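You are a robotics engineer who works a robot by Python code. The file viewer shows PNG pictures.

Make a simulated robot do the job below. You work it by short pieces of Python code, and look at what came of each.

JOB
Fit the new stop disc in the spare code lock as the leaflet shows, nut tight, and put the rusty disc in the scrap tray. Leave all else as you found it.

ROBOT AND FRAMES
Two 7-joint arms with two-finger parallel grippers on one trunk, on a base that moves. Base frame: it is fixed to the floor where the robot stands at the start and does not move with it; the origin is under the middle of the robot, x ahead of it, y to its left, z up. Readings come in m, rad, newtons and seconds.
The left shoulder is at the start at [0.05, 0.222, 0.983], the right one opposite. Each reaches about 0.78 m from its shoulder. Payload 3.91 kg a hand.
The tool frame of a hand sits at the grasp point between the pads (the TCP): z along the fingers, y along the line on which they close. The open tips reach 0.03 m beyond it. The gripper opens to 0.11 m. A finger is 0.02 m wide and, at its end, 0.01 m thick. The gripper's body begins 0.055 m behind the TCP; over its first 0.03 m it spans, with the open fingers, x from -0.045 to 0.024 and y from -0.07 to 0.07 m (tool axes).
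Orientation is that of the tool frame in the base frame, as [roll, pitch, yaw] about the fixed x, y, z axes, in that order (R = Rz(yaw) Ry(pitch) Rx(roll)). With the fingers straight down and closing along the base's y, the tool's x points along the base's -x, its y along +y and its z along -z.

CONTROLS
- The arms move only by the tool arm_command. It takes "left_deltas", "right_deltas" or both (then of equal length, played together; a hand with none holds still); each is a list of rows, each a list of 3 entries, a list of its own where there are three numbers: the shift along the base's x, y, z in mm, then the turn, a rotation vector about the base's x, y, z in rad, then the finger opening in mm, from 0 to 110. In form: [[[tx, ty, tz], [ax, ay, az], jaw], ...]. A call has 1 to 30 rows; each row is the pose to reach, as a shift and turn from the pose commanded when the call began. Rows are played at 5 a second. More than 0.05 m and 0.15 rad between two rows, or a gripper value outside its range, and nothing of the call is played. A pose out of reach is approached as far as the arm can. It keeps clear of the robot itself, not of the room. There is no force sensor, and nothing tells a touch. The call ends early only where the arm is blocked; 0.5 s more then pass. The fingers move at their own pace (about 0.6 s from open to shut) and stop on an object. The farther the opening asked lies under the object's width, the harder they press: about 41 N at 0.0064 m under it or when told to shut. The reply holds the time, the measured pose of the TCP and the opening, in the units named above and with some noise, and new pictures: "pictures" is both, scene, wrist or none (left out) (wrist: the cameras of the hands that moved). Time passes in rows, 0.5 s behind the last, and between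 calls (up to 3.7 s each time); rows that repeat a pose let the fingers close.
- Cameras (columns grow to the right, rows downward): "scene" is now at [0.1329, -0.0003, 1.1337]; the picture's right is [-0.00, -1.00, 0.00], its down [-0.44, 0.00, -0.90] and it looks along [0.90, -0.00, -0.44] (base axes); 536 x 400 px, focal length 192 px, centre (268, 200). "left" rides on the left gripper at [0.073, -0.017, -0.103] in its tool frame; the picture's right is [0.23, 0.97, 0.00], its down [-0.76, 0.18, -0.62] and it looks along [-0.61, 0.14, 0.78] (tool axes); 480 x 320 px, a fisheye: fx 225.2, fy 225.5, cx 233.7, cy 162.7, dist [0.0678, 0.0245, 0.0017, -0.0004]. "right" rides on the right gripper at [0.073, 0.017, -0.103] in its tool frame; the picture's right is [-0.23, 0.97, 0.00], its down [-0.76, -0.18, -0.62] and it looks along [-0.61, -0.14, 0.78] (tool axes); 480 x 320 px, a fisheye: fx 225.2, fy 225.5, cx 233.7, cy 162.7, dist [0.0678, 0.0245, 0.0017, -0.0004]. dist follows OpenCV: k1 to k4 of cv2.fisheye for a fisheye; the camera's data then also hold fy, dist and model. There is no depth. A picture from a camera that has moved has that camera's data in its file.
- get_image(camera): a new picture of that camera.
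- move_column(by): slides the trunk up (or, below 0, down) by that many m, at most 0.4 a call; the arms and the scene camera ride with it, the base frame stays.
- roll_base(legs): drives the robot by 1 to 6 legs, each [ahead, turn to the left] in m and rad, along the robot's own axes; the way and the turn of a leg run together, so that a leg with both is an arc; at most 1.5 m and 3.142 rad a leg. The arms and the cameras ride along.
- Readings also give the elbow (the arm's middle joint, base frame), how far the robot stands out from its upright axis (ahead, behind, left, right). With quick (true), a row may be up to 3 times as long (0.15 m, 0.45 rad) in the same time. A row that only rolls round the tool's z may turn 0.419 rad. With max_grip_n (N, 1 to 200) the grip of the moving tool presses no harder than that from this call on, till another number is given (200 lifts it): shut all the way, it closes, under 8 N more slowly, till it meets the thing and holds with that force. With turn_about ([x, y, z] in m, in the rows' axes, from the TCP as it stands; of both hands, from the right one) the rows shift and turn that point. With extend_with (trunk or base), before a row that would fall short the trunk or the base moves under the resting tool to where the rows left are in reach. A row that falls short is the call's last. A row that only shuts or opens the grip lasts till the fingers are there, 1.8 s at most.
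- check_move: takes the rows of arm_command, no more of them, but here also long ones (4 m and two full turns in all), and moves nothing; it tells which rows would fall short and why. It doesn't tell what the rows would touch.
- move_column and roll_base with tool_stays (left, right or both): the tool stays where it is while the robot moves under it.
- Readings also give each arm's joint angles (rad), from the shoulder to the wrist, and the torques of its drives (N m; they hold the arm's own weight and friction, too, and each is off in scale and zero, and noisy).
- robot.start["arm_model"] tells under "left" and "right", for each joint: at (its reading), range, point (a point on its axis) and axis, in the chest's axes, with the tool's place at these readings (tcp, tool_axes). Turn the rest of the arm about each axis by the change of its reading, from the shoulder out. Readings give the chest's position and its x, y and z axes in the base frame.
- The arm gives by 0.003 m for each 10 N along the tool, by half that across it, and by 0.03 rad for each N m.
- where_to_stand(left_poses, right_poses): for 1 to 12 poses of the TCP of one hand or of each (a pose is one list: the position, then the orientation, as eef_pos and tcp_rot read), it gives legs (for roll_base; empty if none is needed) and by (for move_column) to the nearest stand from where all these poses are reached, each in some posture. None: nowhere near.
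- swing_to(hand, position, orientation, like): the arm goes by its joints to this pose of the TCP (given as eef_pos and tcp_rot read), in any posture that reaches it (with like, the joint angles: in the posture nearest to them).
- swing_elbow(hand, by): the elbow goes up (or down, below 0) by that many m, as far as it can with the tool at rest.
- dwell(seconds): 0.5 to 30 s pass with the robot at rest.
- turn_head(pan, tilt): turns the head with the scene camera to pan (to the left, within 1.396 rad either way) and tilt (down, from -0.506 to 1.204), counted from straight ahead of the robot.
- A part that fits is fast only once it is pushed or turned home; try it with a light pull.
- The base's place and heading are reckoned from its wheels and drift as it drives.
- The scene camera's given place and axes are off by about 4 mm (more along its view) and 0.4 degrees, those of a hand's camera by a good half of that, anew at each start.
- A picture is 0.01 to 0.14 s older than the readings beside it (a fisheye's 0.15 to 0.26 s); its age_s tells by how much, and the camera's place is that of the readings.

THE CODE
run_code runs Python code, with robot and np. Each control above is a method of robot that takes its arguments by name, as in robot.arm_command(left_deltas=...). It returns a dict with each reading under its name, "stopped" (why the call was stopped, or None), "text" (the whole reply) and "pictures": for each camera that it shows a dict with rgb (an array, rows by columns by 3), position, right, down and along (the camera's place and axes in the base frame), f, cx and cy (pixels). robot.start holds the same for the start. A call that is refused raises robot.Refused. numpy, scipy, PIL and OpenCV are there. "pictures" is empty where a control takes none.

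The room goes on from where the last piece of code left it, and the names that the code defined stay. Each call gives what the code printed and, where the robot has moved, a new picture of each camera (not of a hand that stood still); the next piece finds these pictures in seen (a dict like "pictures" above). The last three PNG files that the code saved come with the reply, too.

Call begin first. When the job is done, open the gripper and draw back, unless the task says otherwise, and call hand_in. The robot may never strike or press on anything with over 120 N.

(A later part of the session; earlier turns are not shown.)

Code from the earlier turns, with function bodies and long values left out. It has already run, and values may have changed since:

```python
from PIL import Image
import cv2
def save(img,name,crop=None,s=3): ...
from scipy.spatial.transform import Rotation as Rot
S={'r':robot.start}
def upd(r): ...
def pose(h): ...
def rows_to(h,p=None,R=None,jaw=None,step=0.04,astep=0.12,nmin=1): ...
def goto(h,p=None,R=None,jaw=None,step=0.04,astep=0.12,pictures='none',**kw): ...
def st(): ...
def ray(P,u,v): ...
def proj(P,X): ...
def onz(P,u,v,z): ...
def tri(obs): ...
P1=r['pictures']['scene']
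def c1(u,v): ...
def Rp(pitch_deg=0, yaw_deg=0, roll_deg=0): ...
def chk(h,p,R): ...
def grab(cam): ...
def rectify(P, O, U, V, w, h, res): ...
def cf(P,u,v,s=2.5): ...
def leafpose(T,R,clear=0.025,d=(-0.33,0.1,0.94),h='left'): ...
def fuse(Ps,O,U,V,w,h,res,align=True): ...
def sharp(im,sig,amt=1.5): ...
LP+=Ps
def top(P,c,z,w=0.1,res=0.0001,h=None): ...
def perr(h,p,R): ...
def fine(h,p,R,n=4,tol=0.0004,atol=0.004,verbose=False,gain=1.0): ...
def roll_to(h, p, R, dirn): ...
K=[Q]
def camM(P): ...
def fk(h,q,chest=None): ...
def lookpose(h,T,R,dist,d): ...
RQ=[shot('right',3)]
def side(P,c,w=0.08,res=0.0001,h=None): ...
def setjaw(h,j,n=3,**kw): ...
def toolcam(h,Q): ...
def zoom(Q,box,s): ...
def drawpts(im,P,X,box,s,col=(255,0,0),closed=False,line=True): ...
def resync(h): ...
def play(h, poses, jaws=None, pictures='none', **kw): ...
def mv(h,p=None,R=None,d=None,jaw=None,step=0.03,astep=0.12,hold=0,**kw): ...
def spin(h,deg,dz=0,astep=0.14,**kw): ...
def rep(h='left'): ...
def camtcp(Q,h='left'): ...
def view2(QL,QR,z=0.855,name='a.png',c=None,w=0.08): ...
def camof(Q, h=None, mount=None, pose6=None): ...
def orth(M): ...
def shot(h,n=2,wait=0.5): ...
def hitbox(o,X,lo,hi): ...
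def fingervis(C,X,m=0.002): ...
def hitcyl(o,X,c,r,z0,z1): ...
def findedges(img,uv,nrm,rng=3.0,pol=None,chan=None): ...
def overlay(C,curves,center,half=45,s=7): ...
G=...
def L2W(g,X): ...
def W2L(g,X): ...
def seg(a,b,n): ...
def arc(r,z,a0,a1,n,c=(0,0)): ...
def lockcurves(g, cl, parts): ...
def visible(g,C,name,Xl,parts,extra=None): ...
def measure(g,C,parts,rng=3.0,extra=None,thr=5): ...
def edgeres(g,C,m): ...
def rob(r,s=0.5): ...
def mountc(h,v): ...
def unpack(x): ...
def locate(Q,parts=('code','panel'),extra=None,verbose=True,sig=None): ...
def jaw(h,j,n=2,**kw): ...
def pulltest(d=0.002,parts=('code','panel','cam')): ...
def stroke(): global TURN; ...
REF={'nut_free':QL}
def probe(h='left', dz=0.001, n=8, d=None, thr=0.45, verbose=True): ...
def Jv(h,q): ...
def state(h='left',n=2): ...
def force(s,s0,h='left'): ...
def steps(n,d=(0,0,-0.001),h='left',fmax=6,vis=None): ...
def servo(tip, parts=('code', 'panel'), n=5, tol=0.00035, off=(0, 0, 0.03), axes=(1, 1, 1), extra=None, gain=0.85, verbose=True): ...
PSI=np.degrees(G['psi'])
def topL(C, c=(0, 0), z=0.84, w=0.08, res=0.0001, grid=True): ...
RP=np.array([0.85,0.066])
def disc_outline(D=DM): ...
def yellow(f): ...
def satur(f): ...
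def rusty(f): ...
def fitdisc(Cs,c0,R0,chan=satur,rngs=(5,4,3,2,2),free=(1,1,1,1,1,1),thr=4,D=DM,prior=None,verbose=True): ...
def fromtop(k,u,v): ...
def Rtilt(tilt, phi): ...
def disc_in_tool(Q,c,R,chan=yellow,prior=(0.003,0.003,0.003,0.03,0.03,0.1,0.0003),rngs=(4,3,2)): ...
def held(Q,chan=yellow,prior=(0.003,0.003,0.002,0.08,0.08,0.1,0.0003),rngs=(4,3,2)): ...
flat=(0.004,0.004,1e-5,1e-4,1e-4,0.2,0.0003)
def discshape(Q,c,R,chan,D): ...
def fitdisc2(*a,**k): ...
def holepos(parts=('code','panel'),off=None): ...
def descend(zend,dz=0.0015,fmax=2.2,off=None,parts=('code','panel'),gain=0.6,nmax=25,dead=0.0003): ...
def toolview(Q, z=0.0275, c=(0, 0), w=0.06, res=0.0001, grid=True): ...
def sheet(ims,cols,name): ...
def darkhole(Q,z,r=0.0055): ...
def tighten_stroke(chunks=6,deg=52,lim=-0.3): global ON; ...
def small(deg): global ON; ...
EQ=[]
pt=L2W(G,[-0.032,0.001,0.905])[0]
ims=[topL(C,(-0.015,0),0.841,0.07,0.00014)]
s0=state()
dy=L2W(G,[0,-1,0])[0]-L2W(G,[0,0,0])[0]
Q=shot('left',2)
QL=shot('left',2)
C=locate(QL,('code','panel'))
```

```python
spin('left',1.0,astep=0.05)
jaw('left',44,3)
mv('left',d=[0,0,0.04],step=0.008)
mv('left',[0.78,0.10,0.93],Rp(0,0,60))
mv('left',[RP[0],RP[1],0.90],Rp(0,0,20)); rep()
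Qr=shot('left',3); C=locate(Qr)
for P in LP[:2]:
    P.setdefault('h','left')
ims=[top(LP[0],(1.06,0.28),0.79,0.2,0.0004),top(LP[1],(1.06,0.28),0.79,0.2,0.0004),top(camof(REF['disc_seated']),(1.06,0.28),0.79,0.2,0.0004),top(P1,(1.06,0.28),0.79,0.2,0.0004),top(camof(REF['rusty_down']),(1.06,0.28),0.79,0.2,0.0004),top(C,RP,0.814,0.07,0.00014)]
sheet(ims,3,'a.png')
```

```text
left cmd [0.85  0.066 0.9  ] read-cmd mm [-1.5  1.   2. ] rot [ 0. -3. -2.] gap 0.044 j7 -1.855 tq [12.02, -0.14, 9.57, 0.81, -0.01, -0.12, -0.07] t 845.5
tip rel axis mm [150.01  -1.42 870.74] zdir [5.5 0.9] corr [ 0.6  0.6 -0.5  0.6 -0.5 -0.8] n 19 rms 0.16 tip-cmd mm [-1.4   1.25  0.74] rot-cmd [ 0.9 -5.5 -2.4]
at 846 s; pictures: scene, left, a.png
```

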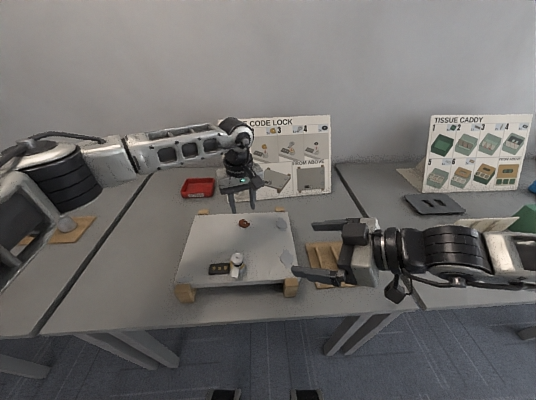

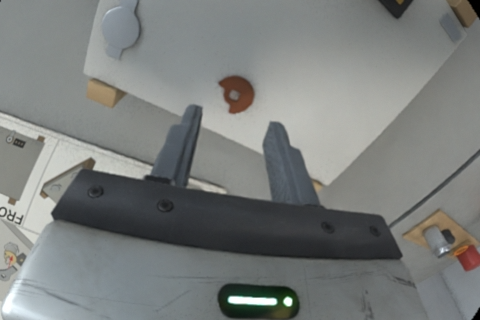

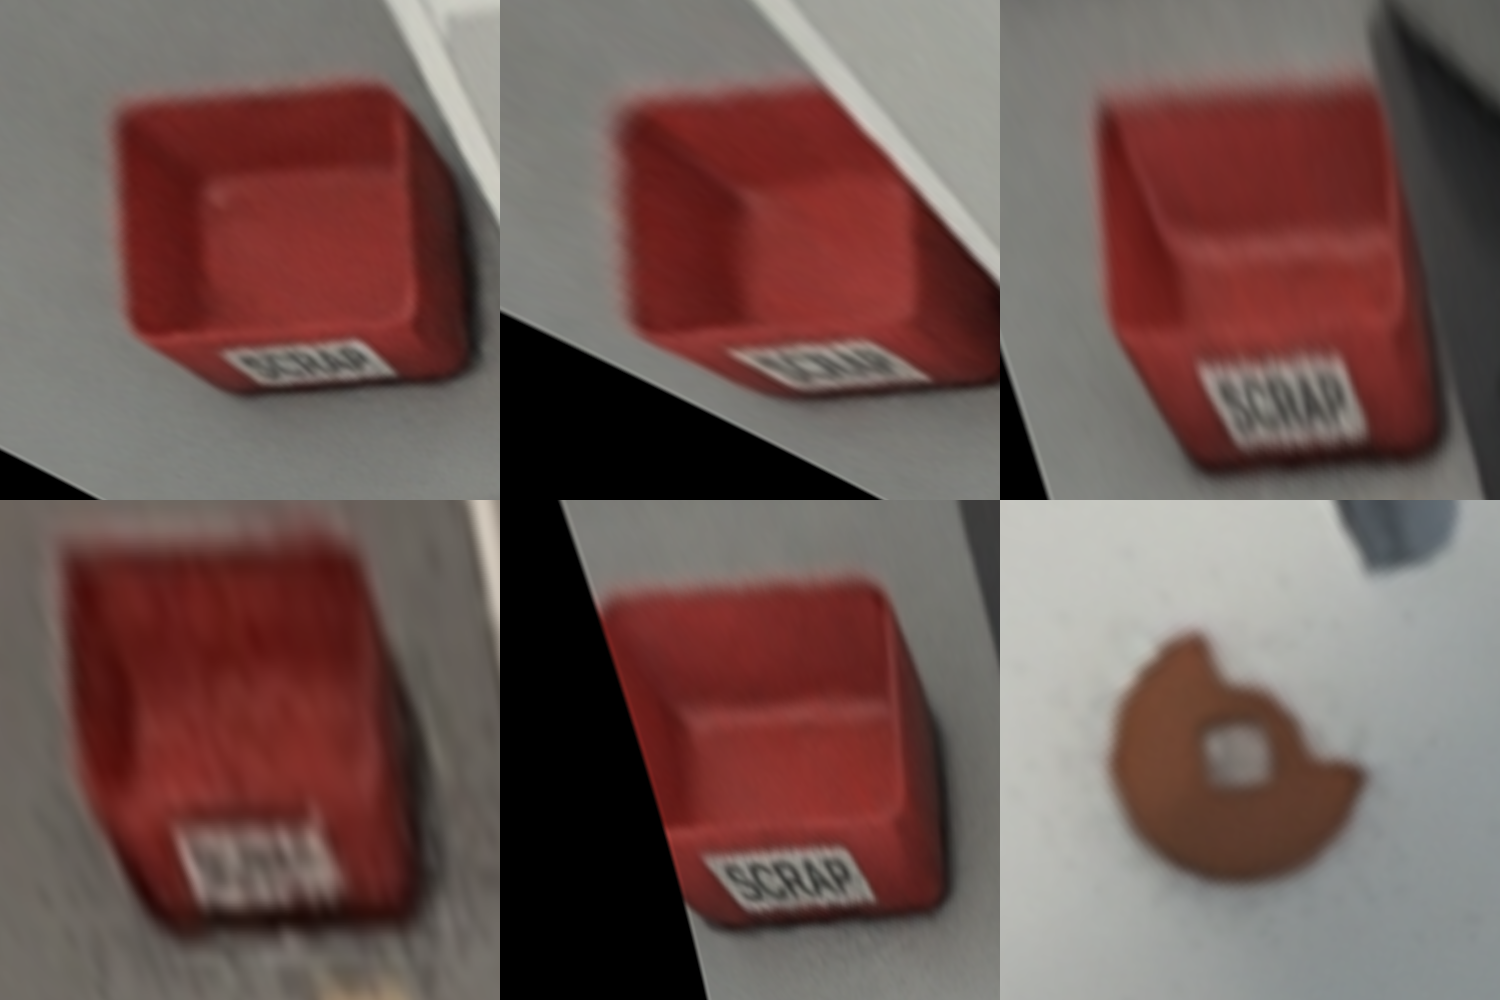

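```python
resync('right')
mv('right',[0.70,-0.11,0.98],Rp(45,50)); mv('right',[0.72,-0.17,1.03],Rp(10,20)); mv('right',[0.66,-0.36,1.08],Rp(0,0)); rep('right')
mv('left',[0.8506,0.0660,0.88],Rp(0,0,139))
mv('left',[0.8506,0.0660,0.852],step=0.008)
Q=shot('left',3); C=locate(Q)
cc,RR,pts=fitdisc([C],[0.8507,0.0673,0.8143],Rot.from_euler('z',-40.5,degrees=True).as_matrix(),chan=rusty,prior=flat)
e=cc-C['tip']; print(e*1000)
mv('left',d=[e[0],e[1],0.8155-C['tip'][2]],step=0.003)
o=steps(9,d=(0,0,-0.0008),fmax=1.8)
mv('left',d=[0,0,0.0008])
jaw('left',0,6,max_grip_n=25); rep()
mv('left',d=[0,0,0.015],step=0.003)
Q=shot('left',3); print(Q['gap'])
Image.fromarray(toolview(Q)).save('a.png')
```

```text
right cmd [ 0.66 -0.36  1.08] read-cmd mm [-3.1 -1.  -0.5] rot [  2. -10.  -4.] gap 0.11 j7 -2.468 tq [6.14, -5.6, 5.07, -1.53, -0.12, 0.08, -0.03] t 850.6
tip rel axis mm [152.22  -0.84 822.68] zdir [-5.9  0.2] corr [ 0.3 -0.2  0.1 -0.1  0.   0.7] n 22 rms 0.15 tip-cmd mm [0.22 1.83 0.68] rot-cmd [ 0.2  5.9 -2.4]
disc c [849.94  67.75 814.3 ] normal [-0.  0.  1.] tilt 0.0 notch az -39.6 grow -0.47 rms 0.41
[-0.87468364 -0.08309492 -8.38294538]
cmd z 0.8440 read [ 0.4 -0.7 -2. ] fk [ 0.1  0.1 -1.5] F [-0.3  0.4  0.7] 
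cmd z 0.8432 read [ 0.1 -0.9 -2.6] fk [ 0.2  0.3 -2.5] F [-0.5  0.7  0.1] 
cmd z 0.8424 read [ 0.6 -0.5 -4.5] fk [-0.1 -0.8 -3.4] F [-0.2  0.3  0.2] 
cmd z 0.8416 read [ 1.  -0.8 -5.9] fk [ 0.1 -0.3 -4.5] F [-0.9  0.2  0.9] 
cmd z 0.8408 read [ 1.  -0.8 -5.9] fk [ 0.1 -0.3 -4.5] F [ 0.1  0.3 -0.1] 
cmd z 0.8400 read [ 0.5 -1.3 -4.4] fk [ 0.2 -0.3 -4.5] F [-0.3  0.6  1.7] 
cmd z 0.8392 read [ 0.5 -1.3 -4.4] fk [ 0.3  0.1 -4.8] F [-0.2  0.4  2.9] 
left cmd [0.8497 0.0659 0.84  ] read-cmd mm [0.8 0.5 3.2] rot [0. 1. 5.] gap 0.0347 j7 0.206 tq [12.47, -0.11, 8.61, 0.87, -0.03, -0.06, 0.0] t 870.3
0.0347
at 872 s; pictures: scene, right, left, a.png
```

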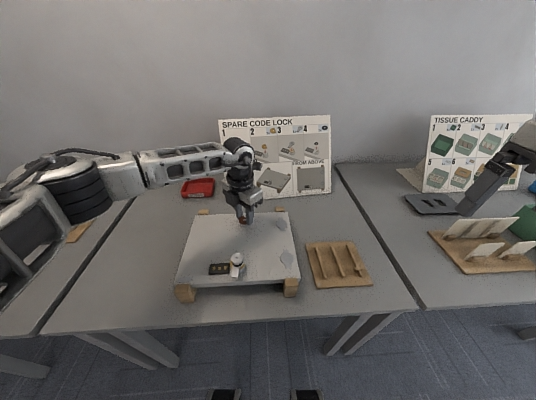

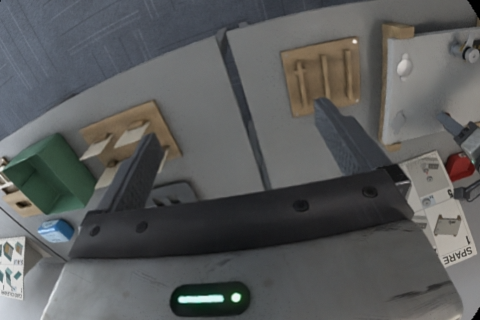

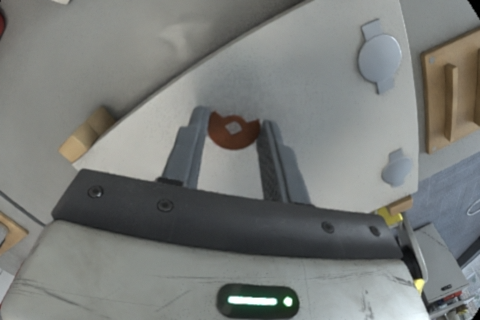

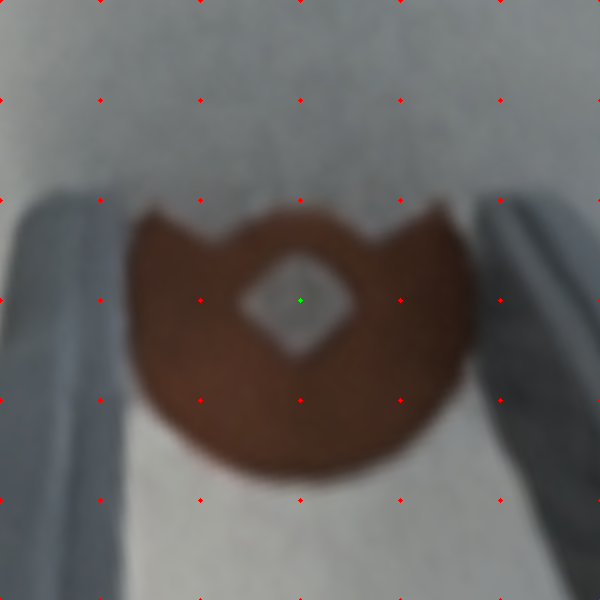

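```python
mv('left',[0.85,0.066,0.92],step=0.015)
mv('left',[0.84,0.29,0.96],Rp(0,0,180),step=0.02); rep(); print(S['r']['chest position'],S['r']['trunk travel left (down, up)'])
r=upd(robot.roll_base(legs=[[0.07,0]])); st()
r=upd(robot.move_column(by=-0.06)); st()
resync('left'); resync('right')
for pit in (15,20,25,30):
    R=Rp(pit,0,180); p=np.array([1.07,0.285,0.772])-R.apply([0,0,0.03]); print(pit); chk('left',p,R)
```

```text
left cmd [0.84 0.29 0.96] read-cmd mm [-0.3  1.3  1.6] rot [-1.  1. -4.] gap 0.0347 j7 0.56 tq [11.46, -0.63, 9.32, 0.22, -0.09, 0.02, -0.13] t 876.5
[0.3227, -0.0006, 1.1188] [-0.36, 0.123]
left [0.9104 0.2928 0.9607] [3.14  0.002 0.003] 0.0347 [ 1.61  0.83 -1.52  1.39 -1.56  1.65  0.57]
right [ 0.7272 -0.3606  1.0791] [-3.139  0.006  3.138] 0.11 [ 2.18  1.39 -1.7   2.01 -1.27  1.94 -2.47]
t 877.7 base [0.3942, 0.0016, 0.002] chest [0.3931, -0.0004, 1.1189]
left [0.912  0.2916 0.9019] [3.14  0.    0.003] 0.0347 [ 1.61  0.83 -1.53  1.39 -1.56  1.65  0.57]
right [ 0.7265 -0.3602  1.0198] [-3.139  0.006  3.138] 0.11 [ 2.19  1.39 -1.71  2.01 -1.26  1.94 -2.47]
t 879.0 base [0.3946, 0.0016, 0.002] chest [0.3934, 0.0008, 1.06]
15
every row is in reach
20
every row is in reach
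25
every row is in reach
30
every row is in reach
at 879 s; pictures: scene, right, left
```

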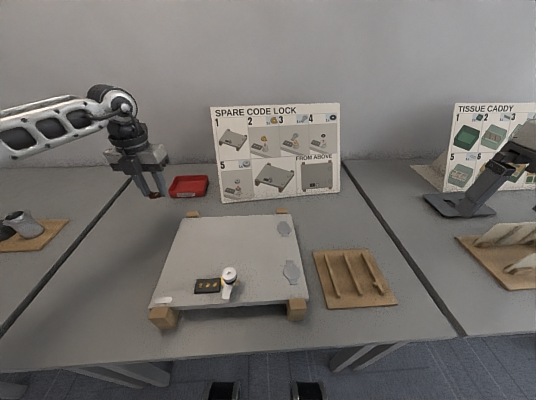

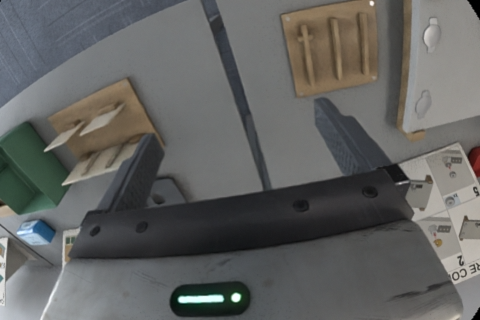

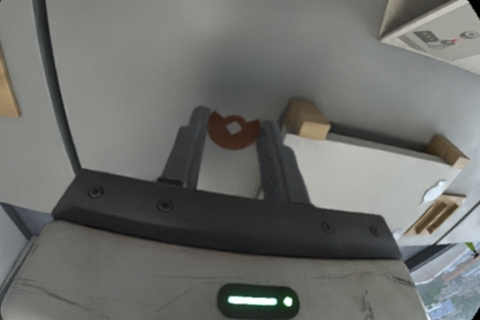

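```python
Rs=Rp(18,0,180)
def attip(t): return np.array(t)-Rs.apply([0,0,0.03])
mv('left',attip([1.0,0.29,0.86]),Rs,step=0.015)
mv('left',attip([1.068,0.285,0.83]),Rs,step=0.012); rep()
Q=shot('left',3); C=camof(Q)
im=top(C,(1.07,0.26),0.79,0.26,0.0004); n=im.shape[0]
tip=C['tp']+C['tR']@[0,0,0.03]; print(tip)
cv2.circle(im,(int(n/2-(tip[1]-0.26)/0.0004),int(n/2-(tip[0]-1.07)/0.0004)),int(0.018/0.0004),(0,255,0),1)
Image.fromarray(im).save('a.png')
```

```text
left cmd [1.0587 0.285  0.8585] read-cmd mm [ 0.3  1.3 -0.4] rot [-2.  4.  1.] gap 0.0347 j7 0.272 tq [13.35, 0.78, 6.61, 1.36, -0.16, -0.51, -0.07] t 882.4
[1.06728032 0.28569718 0.82916087]
at 883 s; pictures: scene, left, a.png
```

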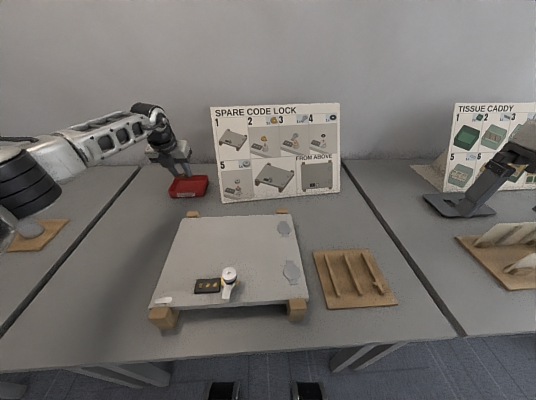

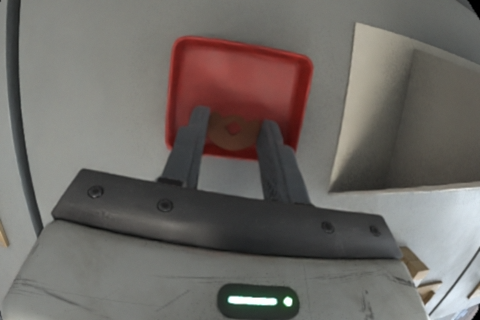

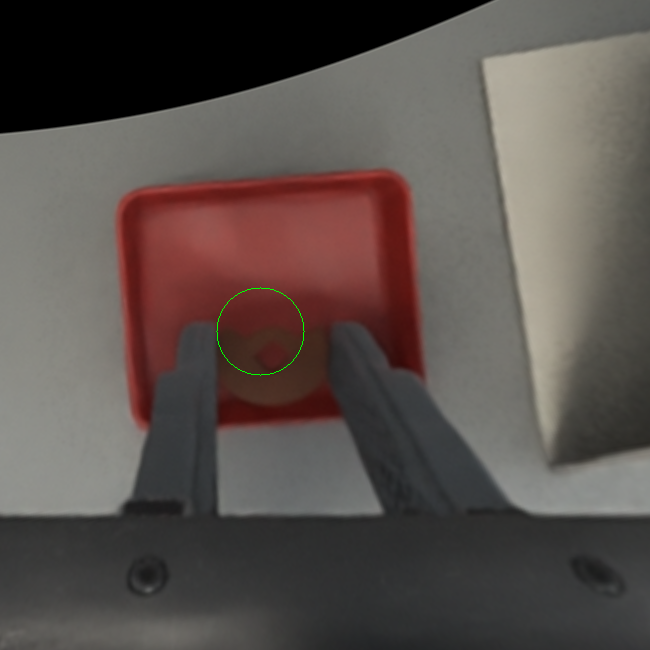

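```python
mv('left',attip([1.074,0.283,0.80]),Rs,step=0.008)
mv('left',attip([1.074,0.283,0.780]),Rs,step=0.004); rep()
o=steps(14,d=(0,0,-0.0012),fmax=1.8)
Q=shot('left',2); print(Q['gap'])
Image.fromarray(toolview(Q,w=0.12,res=0.0002)).save('a.png')
```

```text
left cmd [1.0647 0.283  0.8085] read-cmd mm [ 0.2  0.5 -0.6] rot [-2.  4.  1.] gap 0.0347 j7 0.222 tq [12.87, -0.08, 5.97, 0.74, -0.03, -0.47, -0.13] t 885.6
cmd z 0.8073 read [-0.8 -0.1 -2.4] fk [-0.  -1.  -1.2] F [-0.1  0.2  0.3] 
cmd z 0.8061 read [-0.3 -0.4 -2.9] fk [ 0.4 -0.3 -1.7] F [-0.7  0.   0.4] 
cmd z 0.8049 read [-1.3 -0.7 -4.7] fk [ 0.3  0.3 -2.9] F [-0.3  0.  -0.1] 
cmd z 0.8037 read [-0.2  0.  -5.8] fk [ 1.   0.6 -4.5] F [-0.2 -0.2  0.1] 
cmd z 0.8025 read [-1.5  0.  -6.3] fk [-0.6  0.8 -6.3] F [-0.1  0.2  0.2] 
cmd z 0.8013 read [ 0.   0.4 -8.2] fk [ 0.5  0.8 -7.4] F [-0.2 -0.1  0. ] 
cmd z 0.8001 read [ 0.5 -1.  -9.4] fk [ 0.4 -0.6 -8.5] F [0.  0.  0.2] 
cmd z 0.7989 read [ 0.5 -1.  -9.6] fk [ 0.5  0.1 -8.5] F [0.2 0.1 1.7] 
cmd z 0.7977 read [-0.3 -1.5 -9.8] fk [ 0.4 -0.7 -9.7] F [ 0.3 -0.1  3. ] 
0.0347
at 901 s; pictures: scene, left, a.png
```

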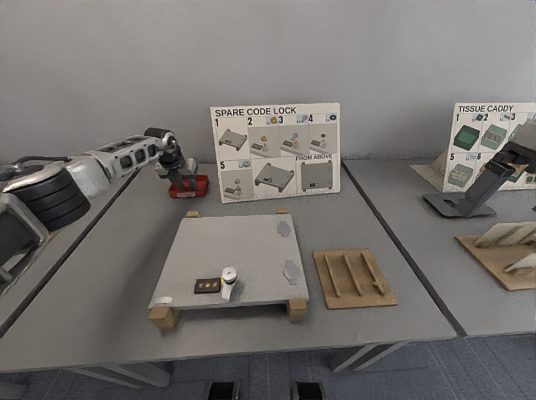

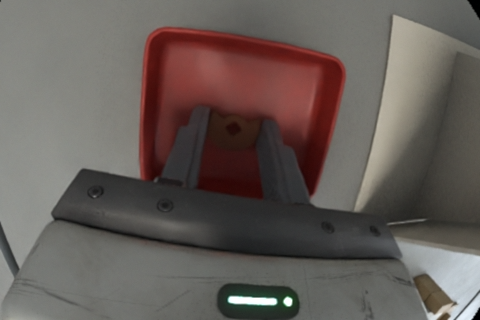

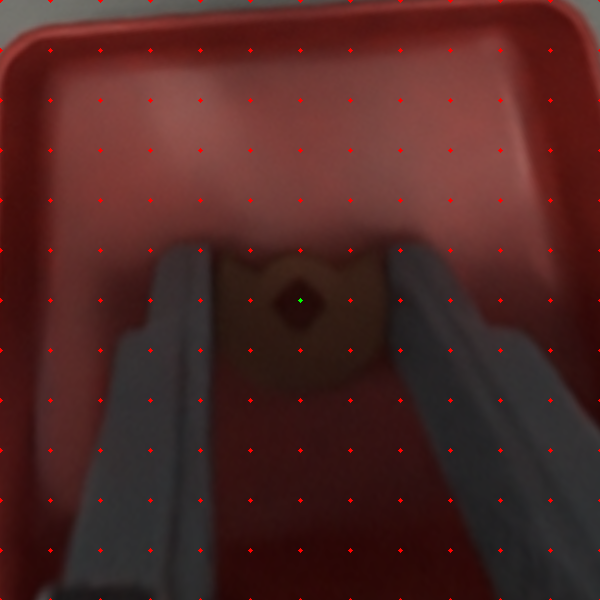

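```python
mv('left',d=[0,0,0.001])
jaw('left',46,4)
mv('left',d=[-0.003,0,0.03],step=0.006)
mv('left',d=[-0.005,0,0.035],step=0.012)
Q=shot('left',3); C=camof(Q)
Image.fromarray(top(C,(1.08,0.28),0.77,0.18,0.00025)).save('a.png')
mv('left',attip([0.98,0.29,0.90]),Rs,step=0.02)
mv('left',[0.82,0.29,0.97],Rp(0,0,180),step=0.03); rep()
```

```text
left cmd [0.82 0.29 0.97] read-cmd mm [-1.3 -0.3 -0.7] rot [ 4. -4.  1.] gap 0.0458 j7 0.775 tq [9.04, -0.99, 9.74, -1.47, 0.06, 0.02, -0.1] t 908.4
at 908 s; pictures: scene, left, a.png
```

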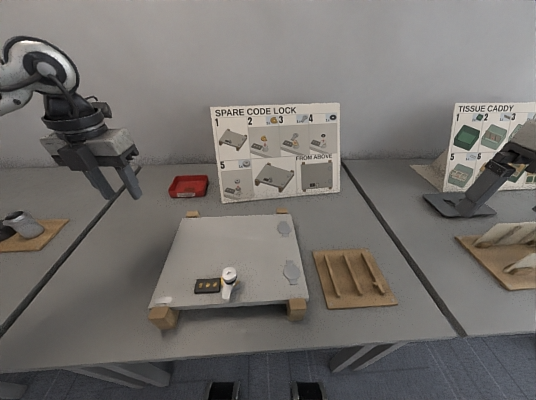

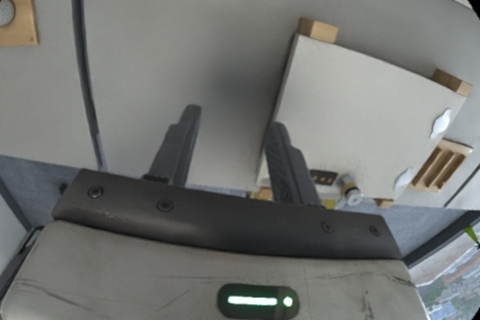

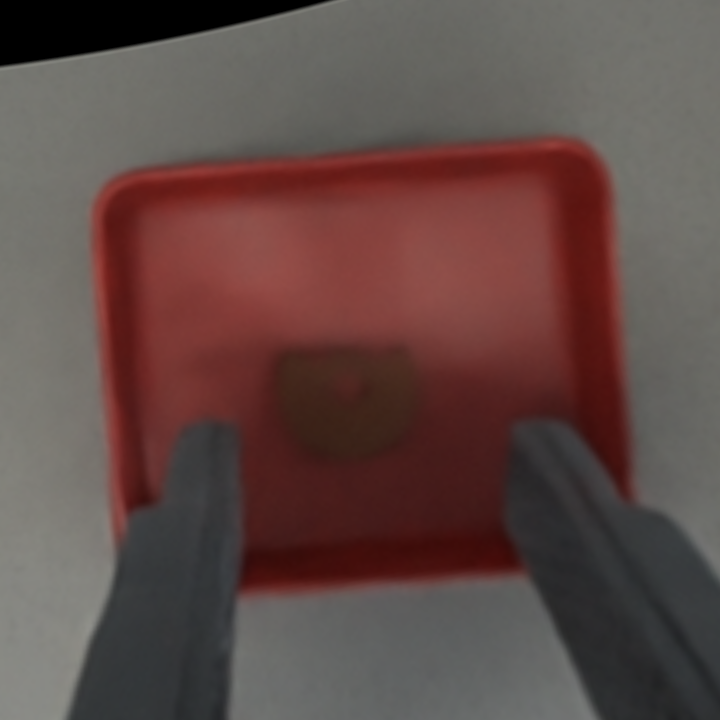

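```python
r=upd(robot.move_column(by=0.05))
r=upd(robot.roll_base(legs=[[-0.072,0]])); st()
resync('left'); resync('right')
jaw('left',110,3)
mv('right',[0.72,-0.17,1.03],Rp(10,20)); mv('right',[0.70,-0.10,0.98],Rp(45,50))
R=Rp(60,60); p=lookpose('right',[0.698,0.069,0.848],R,0.12,(-0.24,-0.05,0.97))
mv('right',p+[-0.02,-0.04,0.04],R); mv('right',p+[-0.003,-0.006,0.002],R,step=0.015); rep('right')
QF=shot('right',4)
sheet([sharp(side(RQ[0],[0.6984,0.069,0.84],0.08,0.00011,0.07),5,1),sharp(side(QF,[0.6984,0.069,0.84],0.08,0.00011,0.07),5,1)],2,'a.png')
```

```text
left [0.7482 0.2923 1.0197] [-3.138 -0.004  0.003] 0.0458 [ 1.74  1.05 -1.45  1.8  -1.43  1.81  0.78]
right [ 0.6566 -0.3594  1.0685] [-3.139  0.008  3.141] 0.11 [ 2.16  1.39 -1.69  2.01 -1.27  1.94 -2.46]
t 910.9 base [0.322, 0.0014, 0.003] chest [0.3225, 0.0001, 1.1101]
right cmd [0.7098 0.0666 0.895 ] read-cmd mm [0.6 0.8 1.2] rot [ 0.  1. -2.] gap 0.11 j7 -2.154 tq [10.09, -0.76, 6.03, 2.04, -0.6, -0.38, -0.04] t 919.1
at 920 s; pictures: scene, right, left, a.png
```

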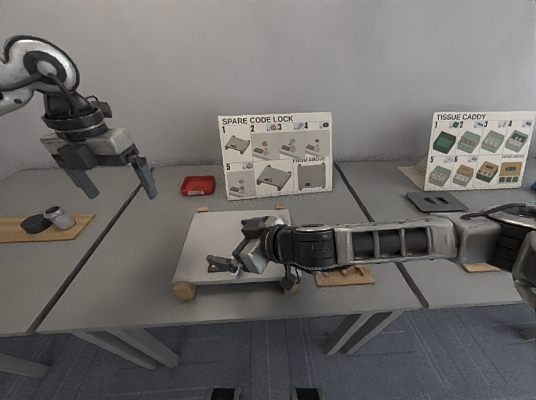

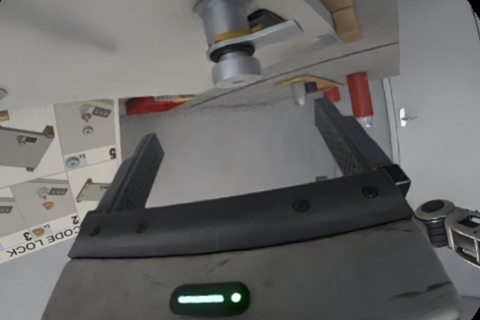

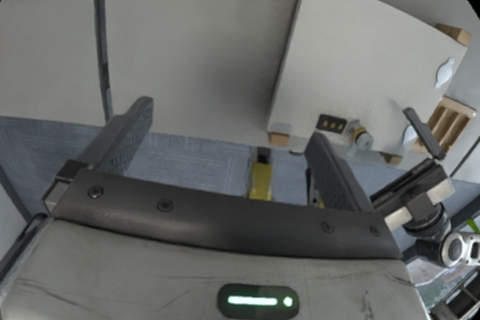

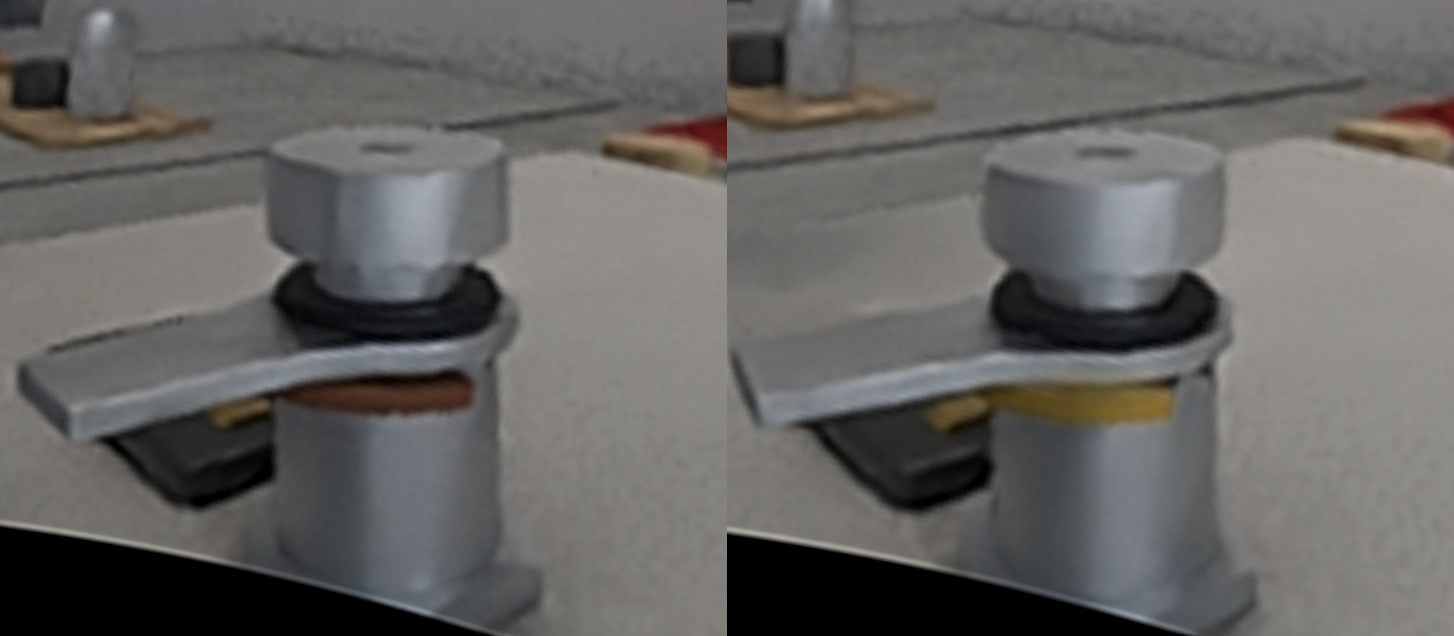

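```python
mv('right',p+[-0.02,-0.04,0.04],R); mv('right',[0.70,-0.10,0.99],Rp(45,50)); mv('right',[0.72,-0.17,1.04],Rp(10,20)); mv('right',[0.66,-0.34,1.08],Rp(0,0)); rep('right')
mv('left',[0.67,0.33,1.07],Rp(0,0,90)); mv('left',[0.66,0.33,1.07],Rp(0,0,0)); rep()
r=upd(robot.roll_base(legs=[[-0.077,0]]))
r=upd(robot.turn_head(pan=0,tilt=0.7)); st()
save(r['pictures']['scene']['rgb'],'a.png',(130,80,430,300),4)
```

```text
right cmd [ 0.66 -0.34  1.08] read-cmd mm [2.3 0.4 1.7] rot [4. 3. 4.] gap 0.11 j7 -2.403 tq [6.92, -5.13, 4.95, -1.31, -0.11, 0.08, -0.05] t 926.3
left cmd [0.66 0.33 1.07] read-cmd mm [ 0.4 -0.9  0.4] rot [ 5. -3.  1.] gap 0.1099 j7 -2.327 tq [5.5, -0.68, 7.89, -1.11, 0.02, 0.06, -0.12] t 932.8
left [0.5845 0.3284 1.0697] [ 3.138  0.001 -3.139] 0.1099 [ 1.71  1.29 -1.19  2.04 -1.29  2.01 -2.32]
right [ 0.5871 -0.3371  1.0813] [-3.141 -0.003 -3.137] 0.11 [ 2.15  1.32 -1.66  2.   -1.23  1.94 -2.4 ]
t 935.1 base [0.2469, 0.0017, 0.005] chest [0.2469, -0.0001, 1.1124]
at 935 s; pictures: scene, right, left, a.png
```

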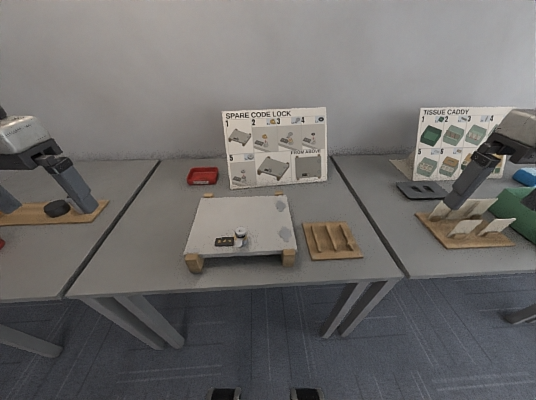

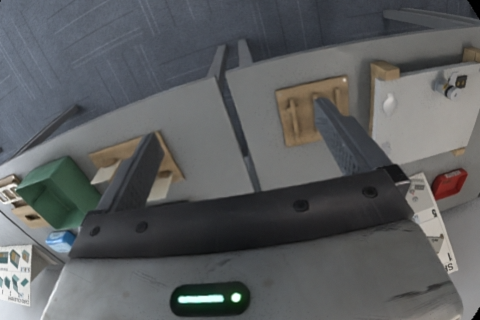

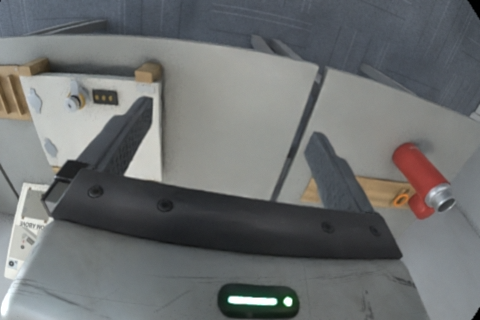

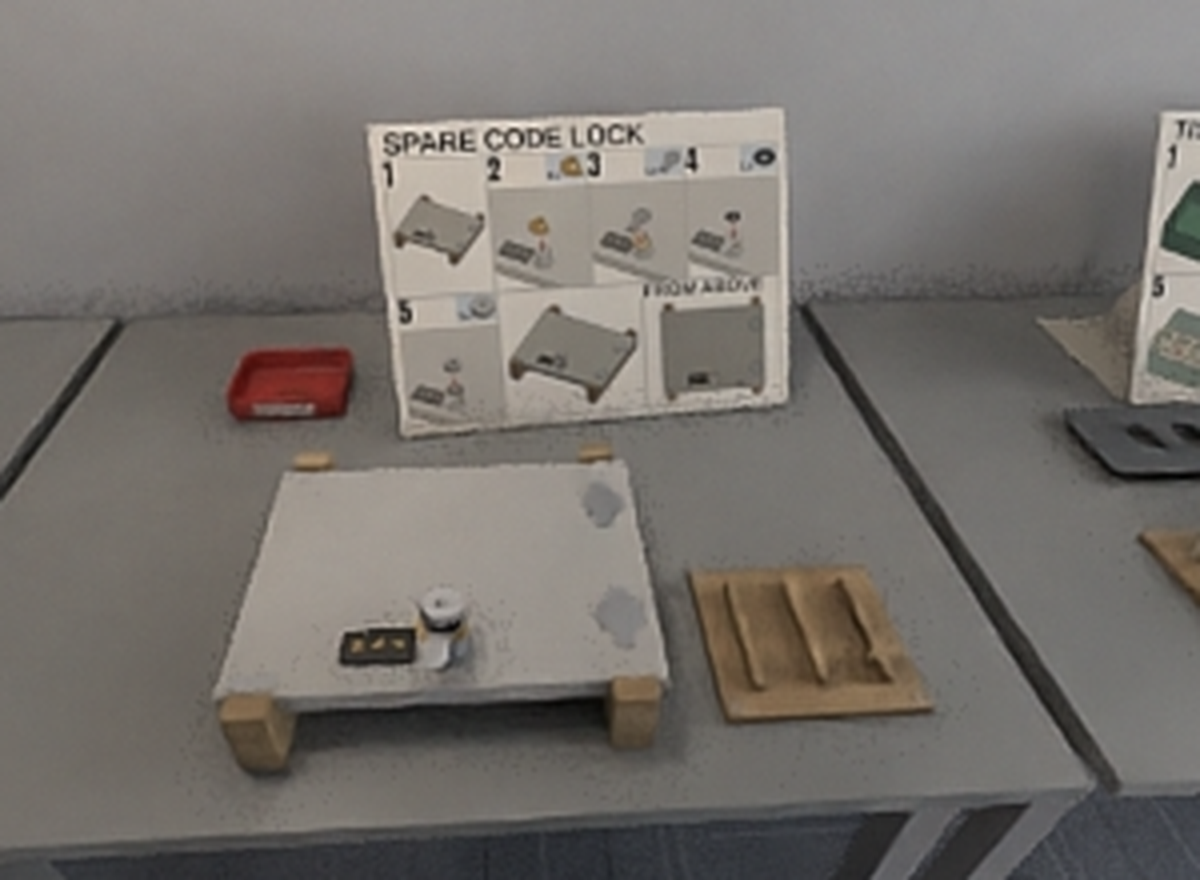

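Request:
hand_in()

```text
Handed in.
```

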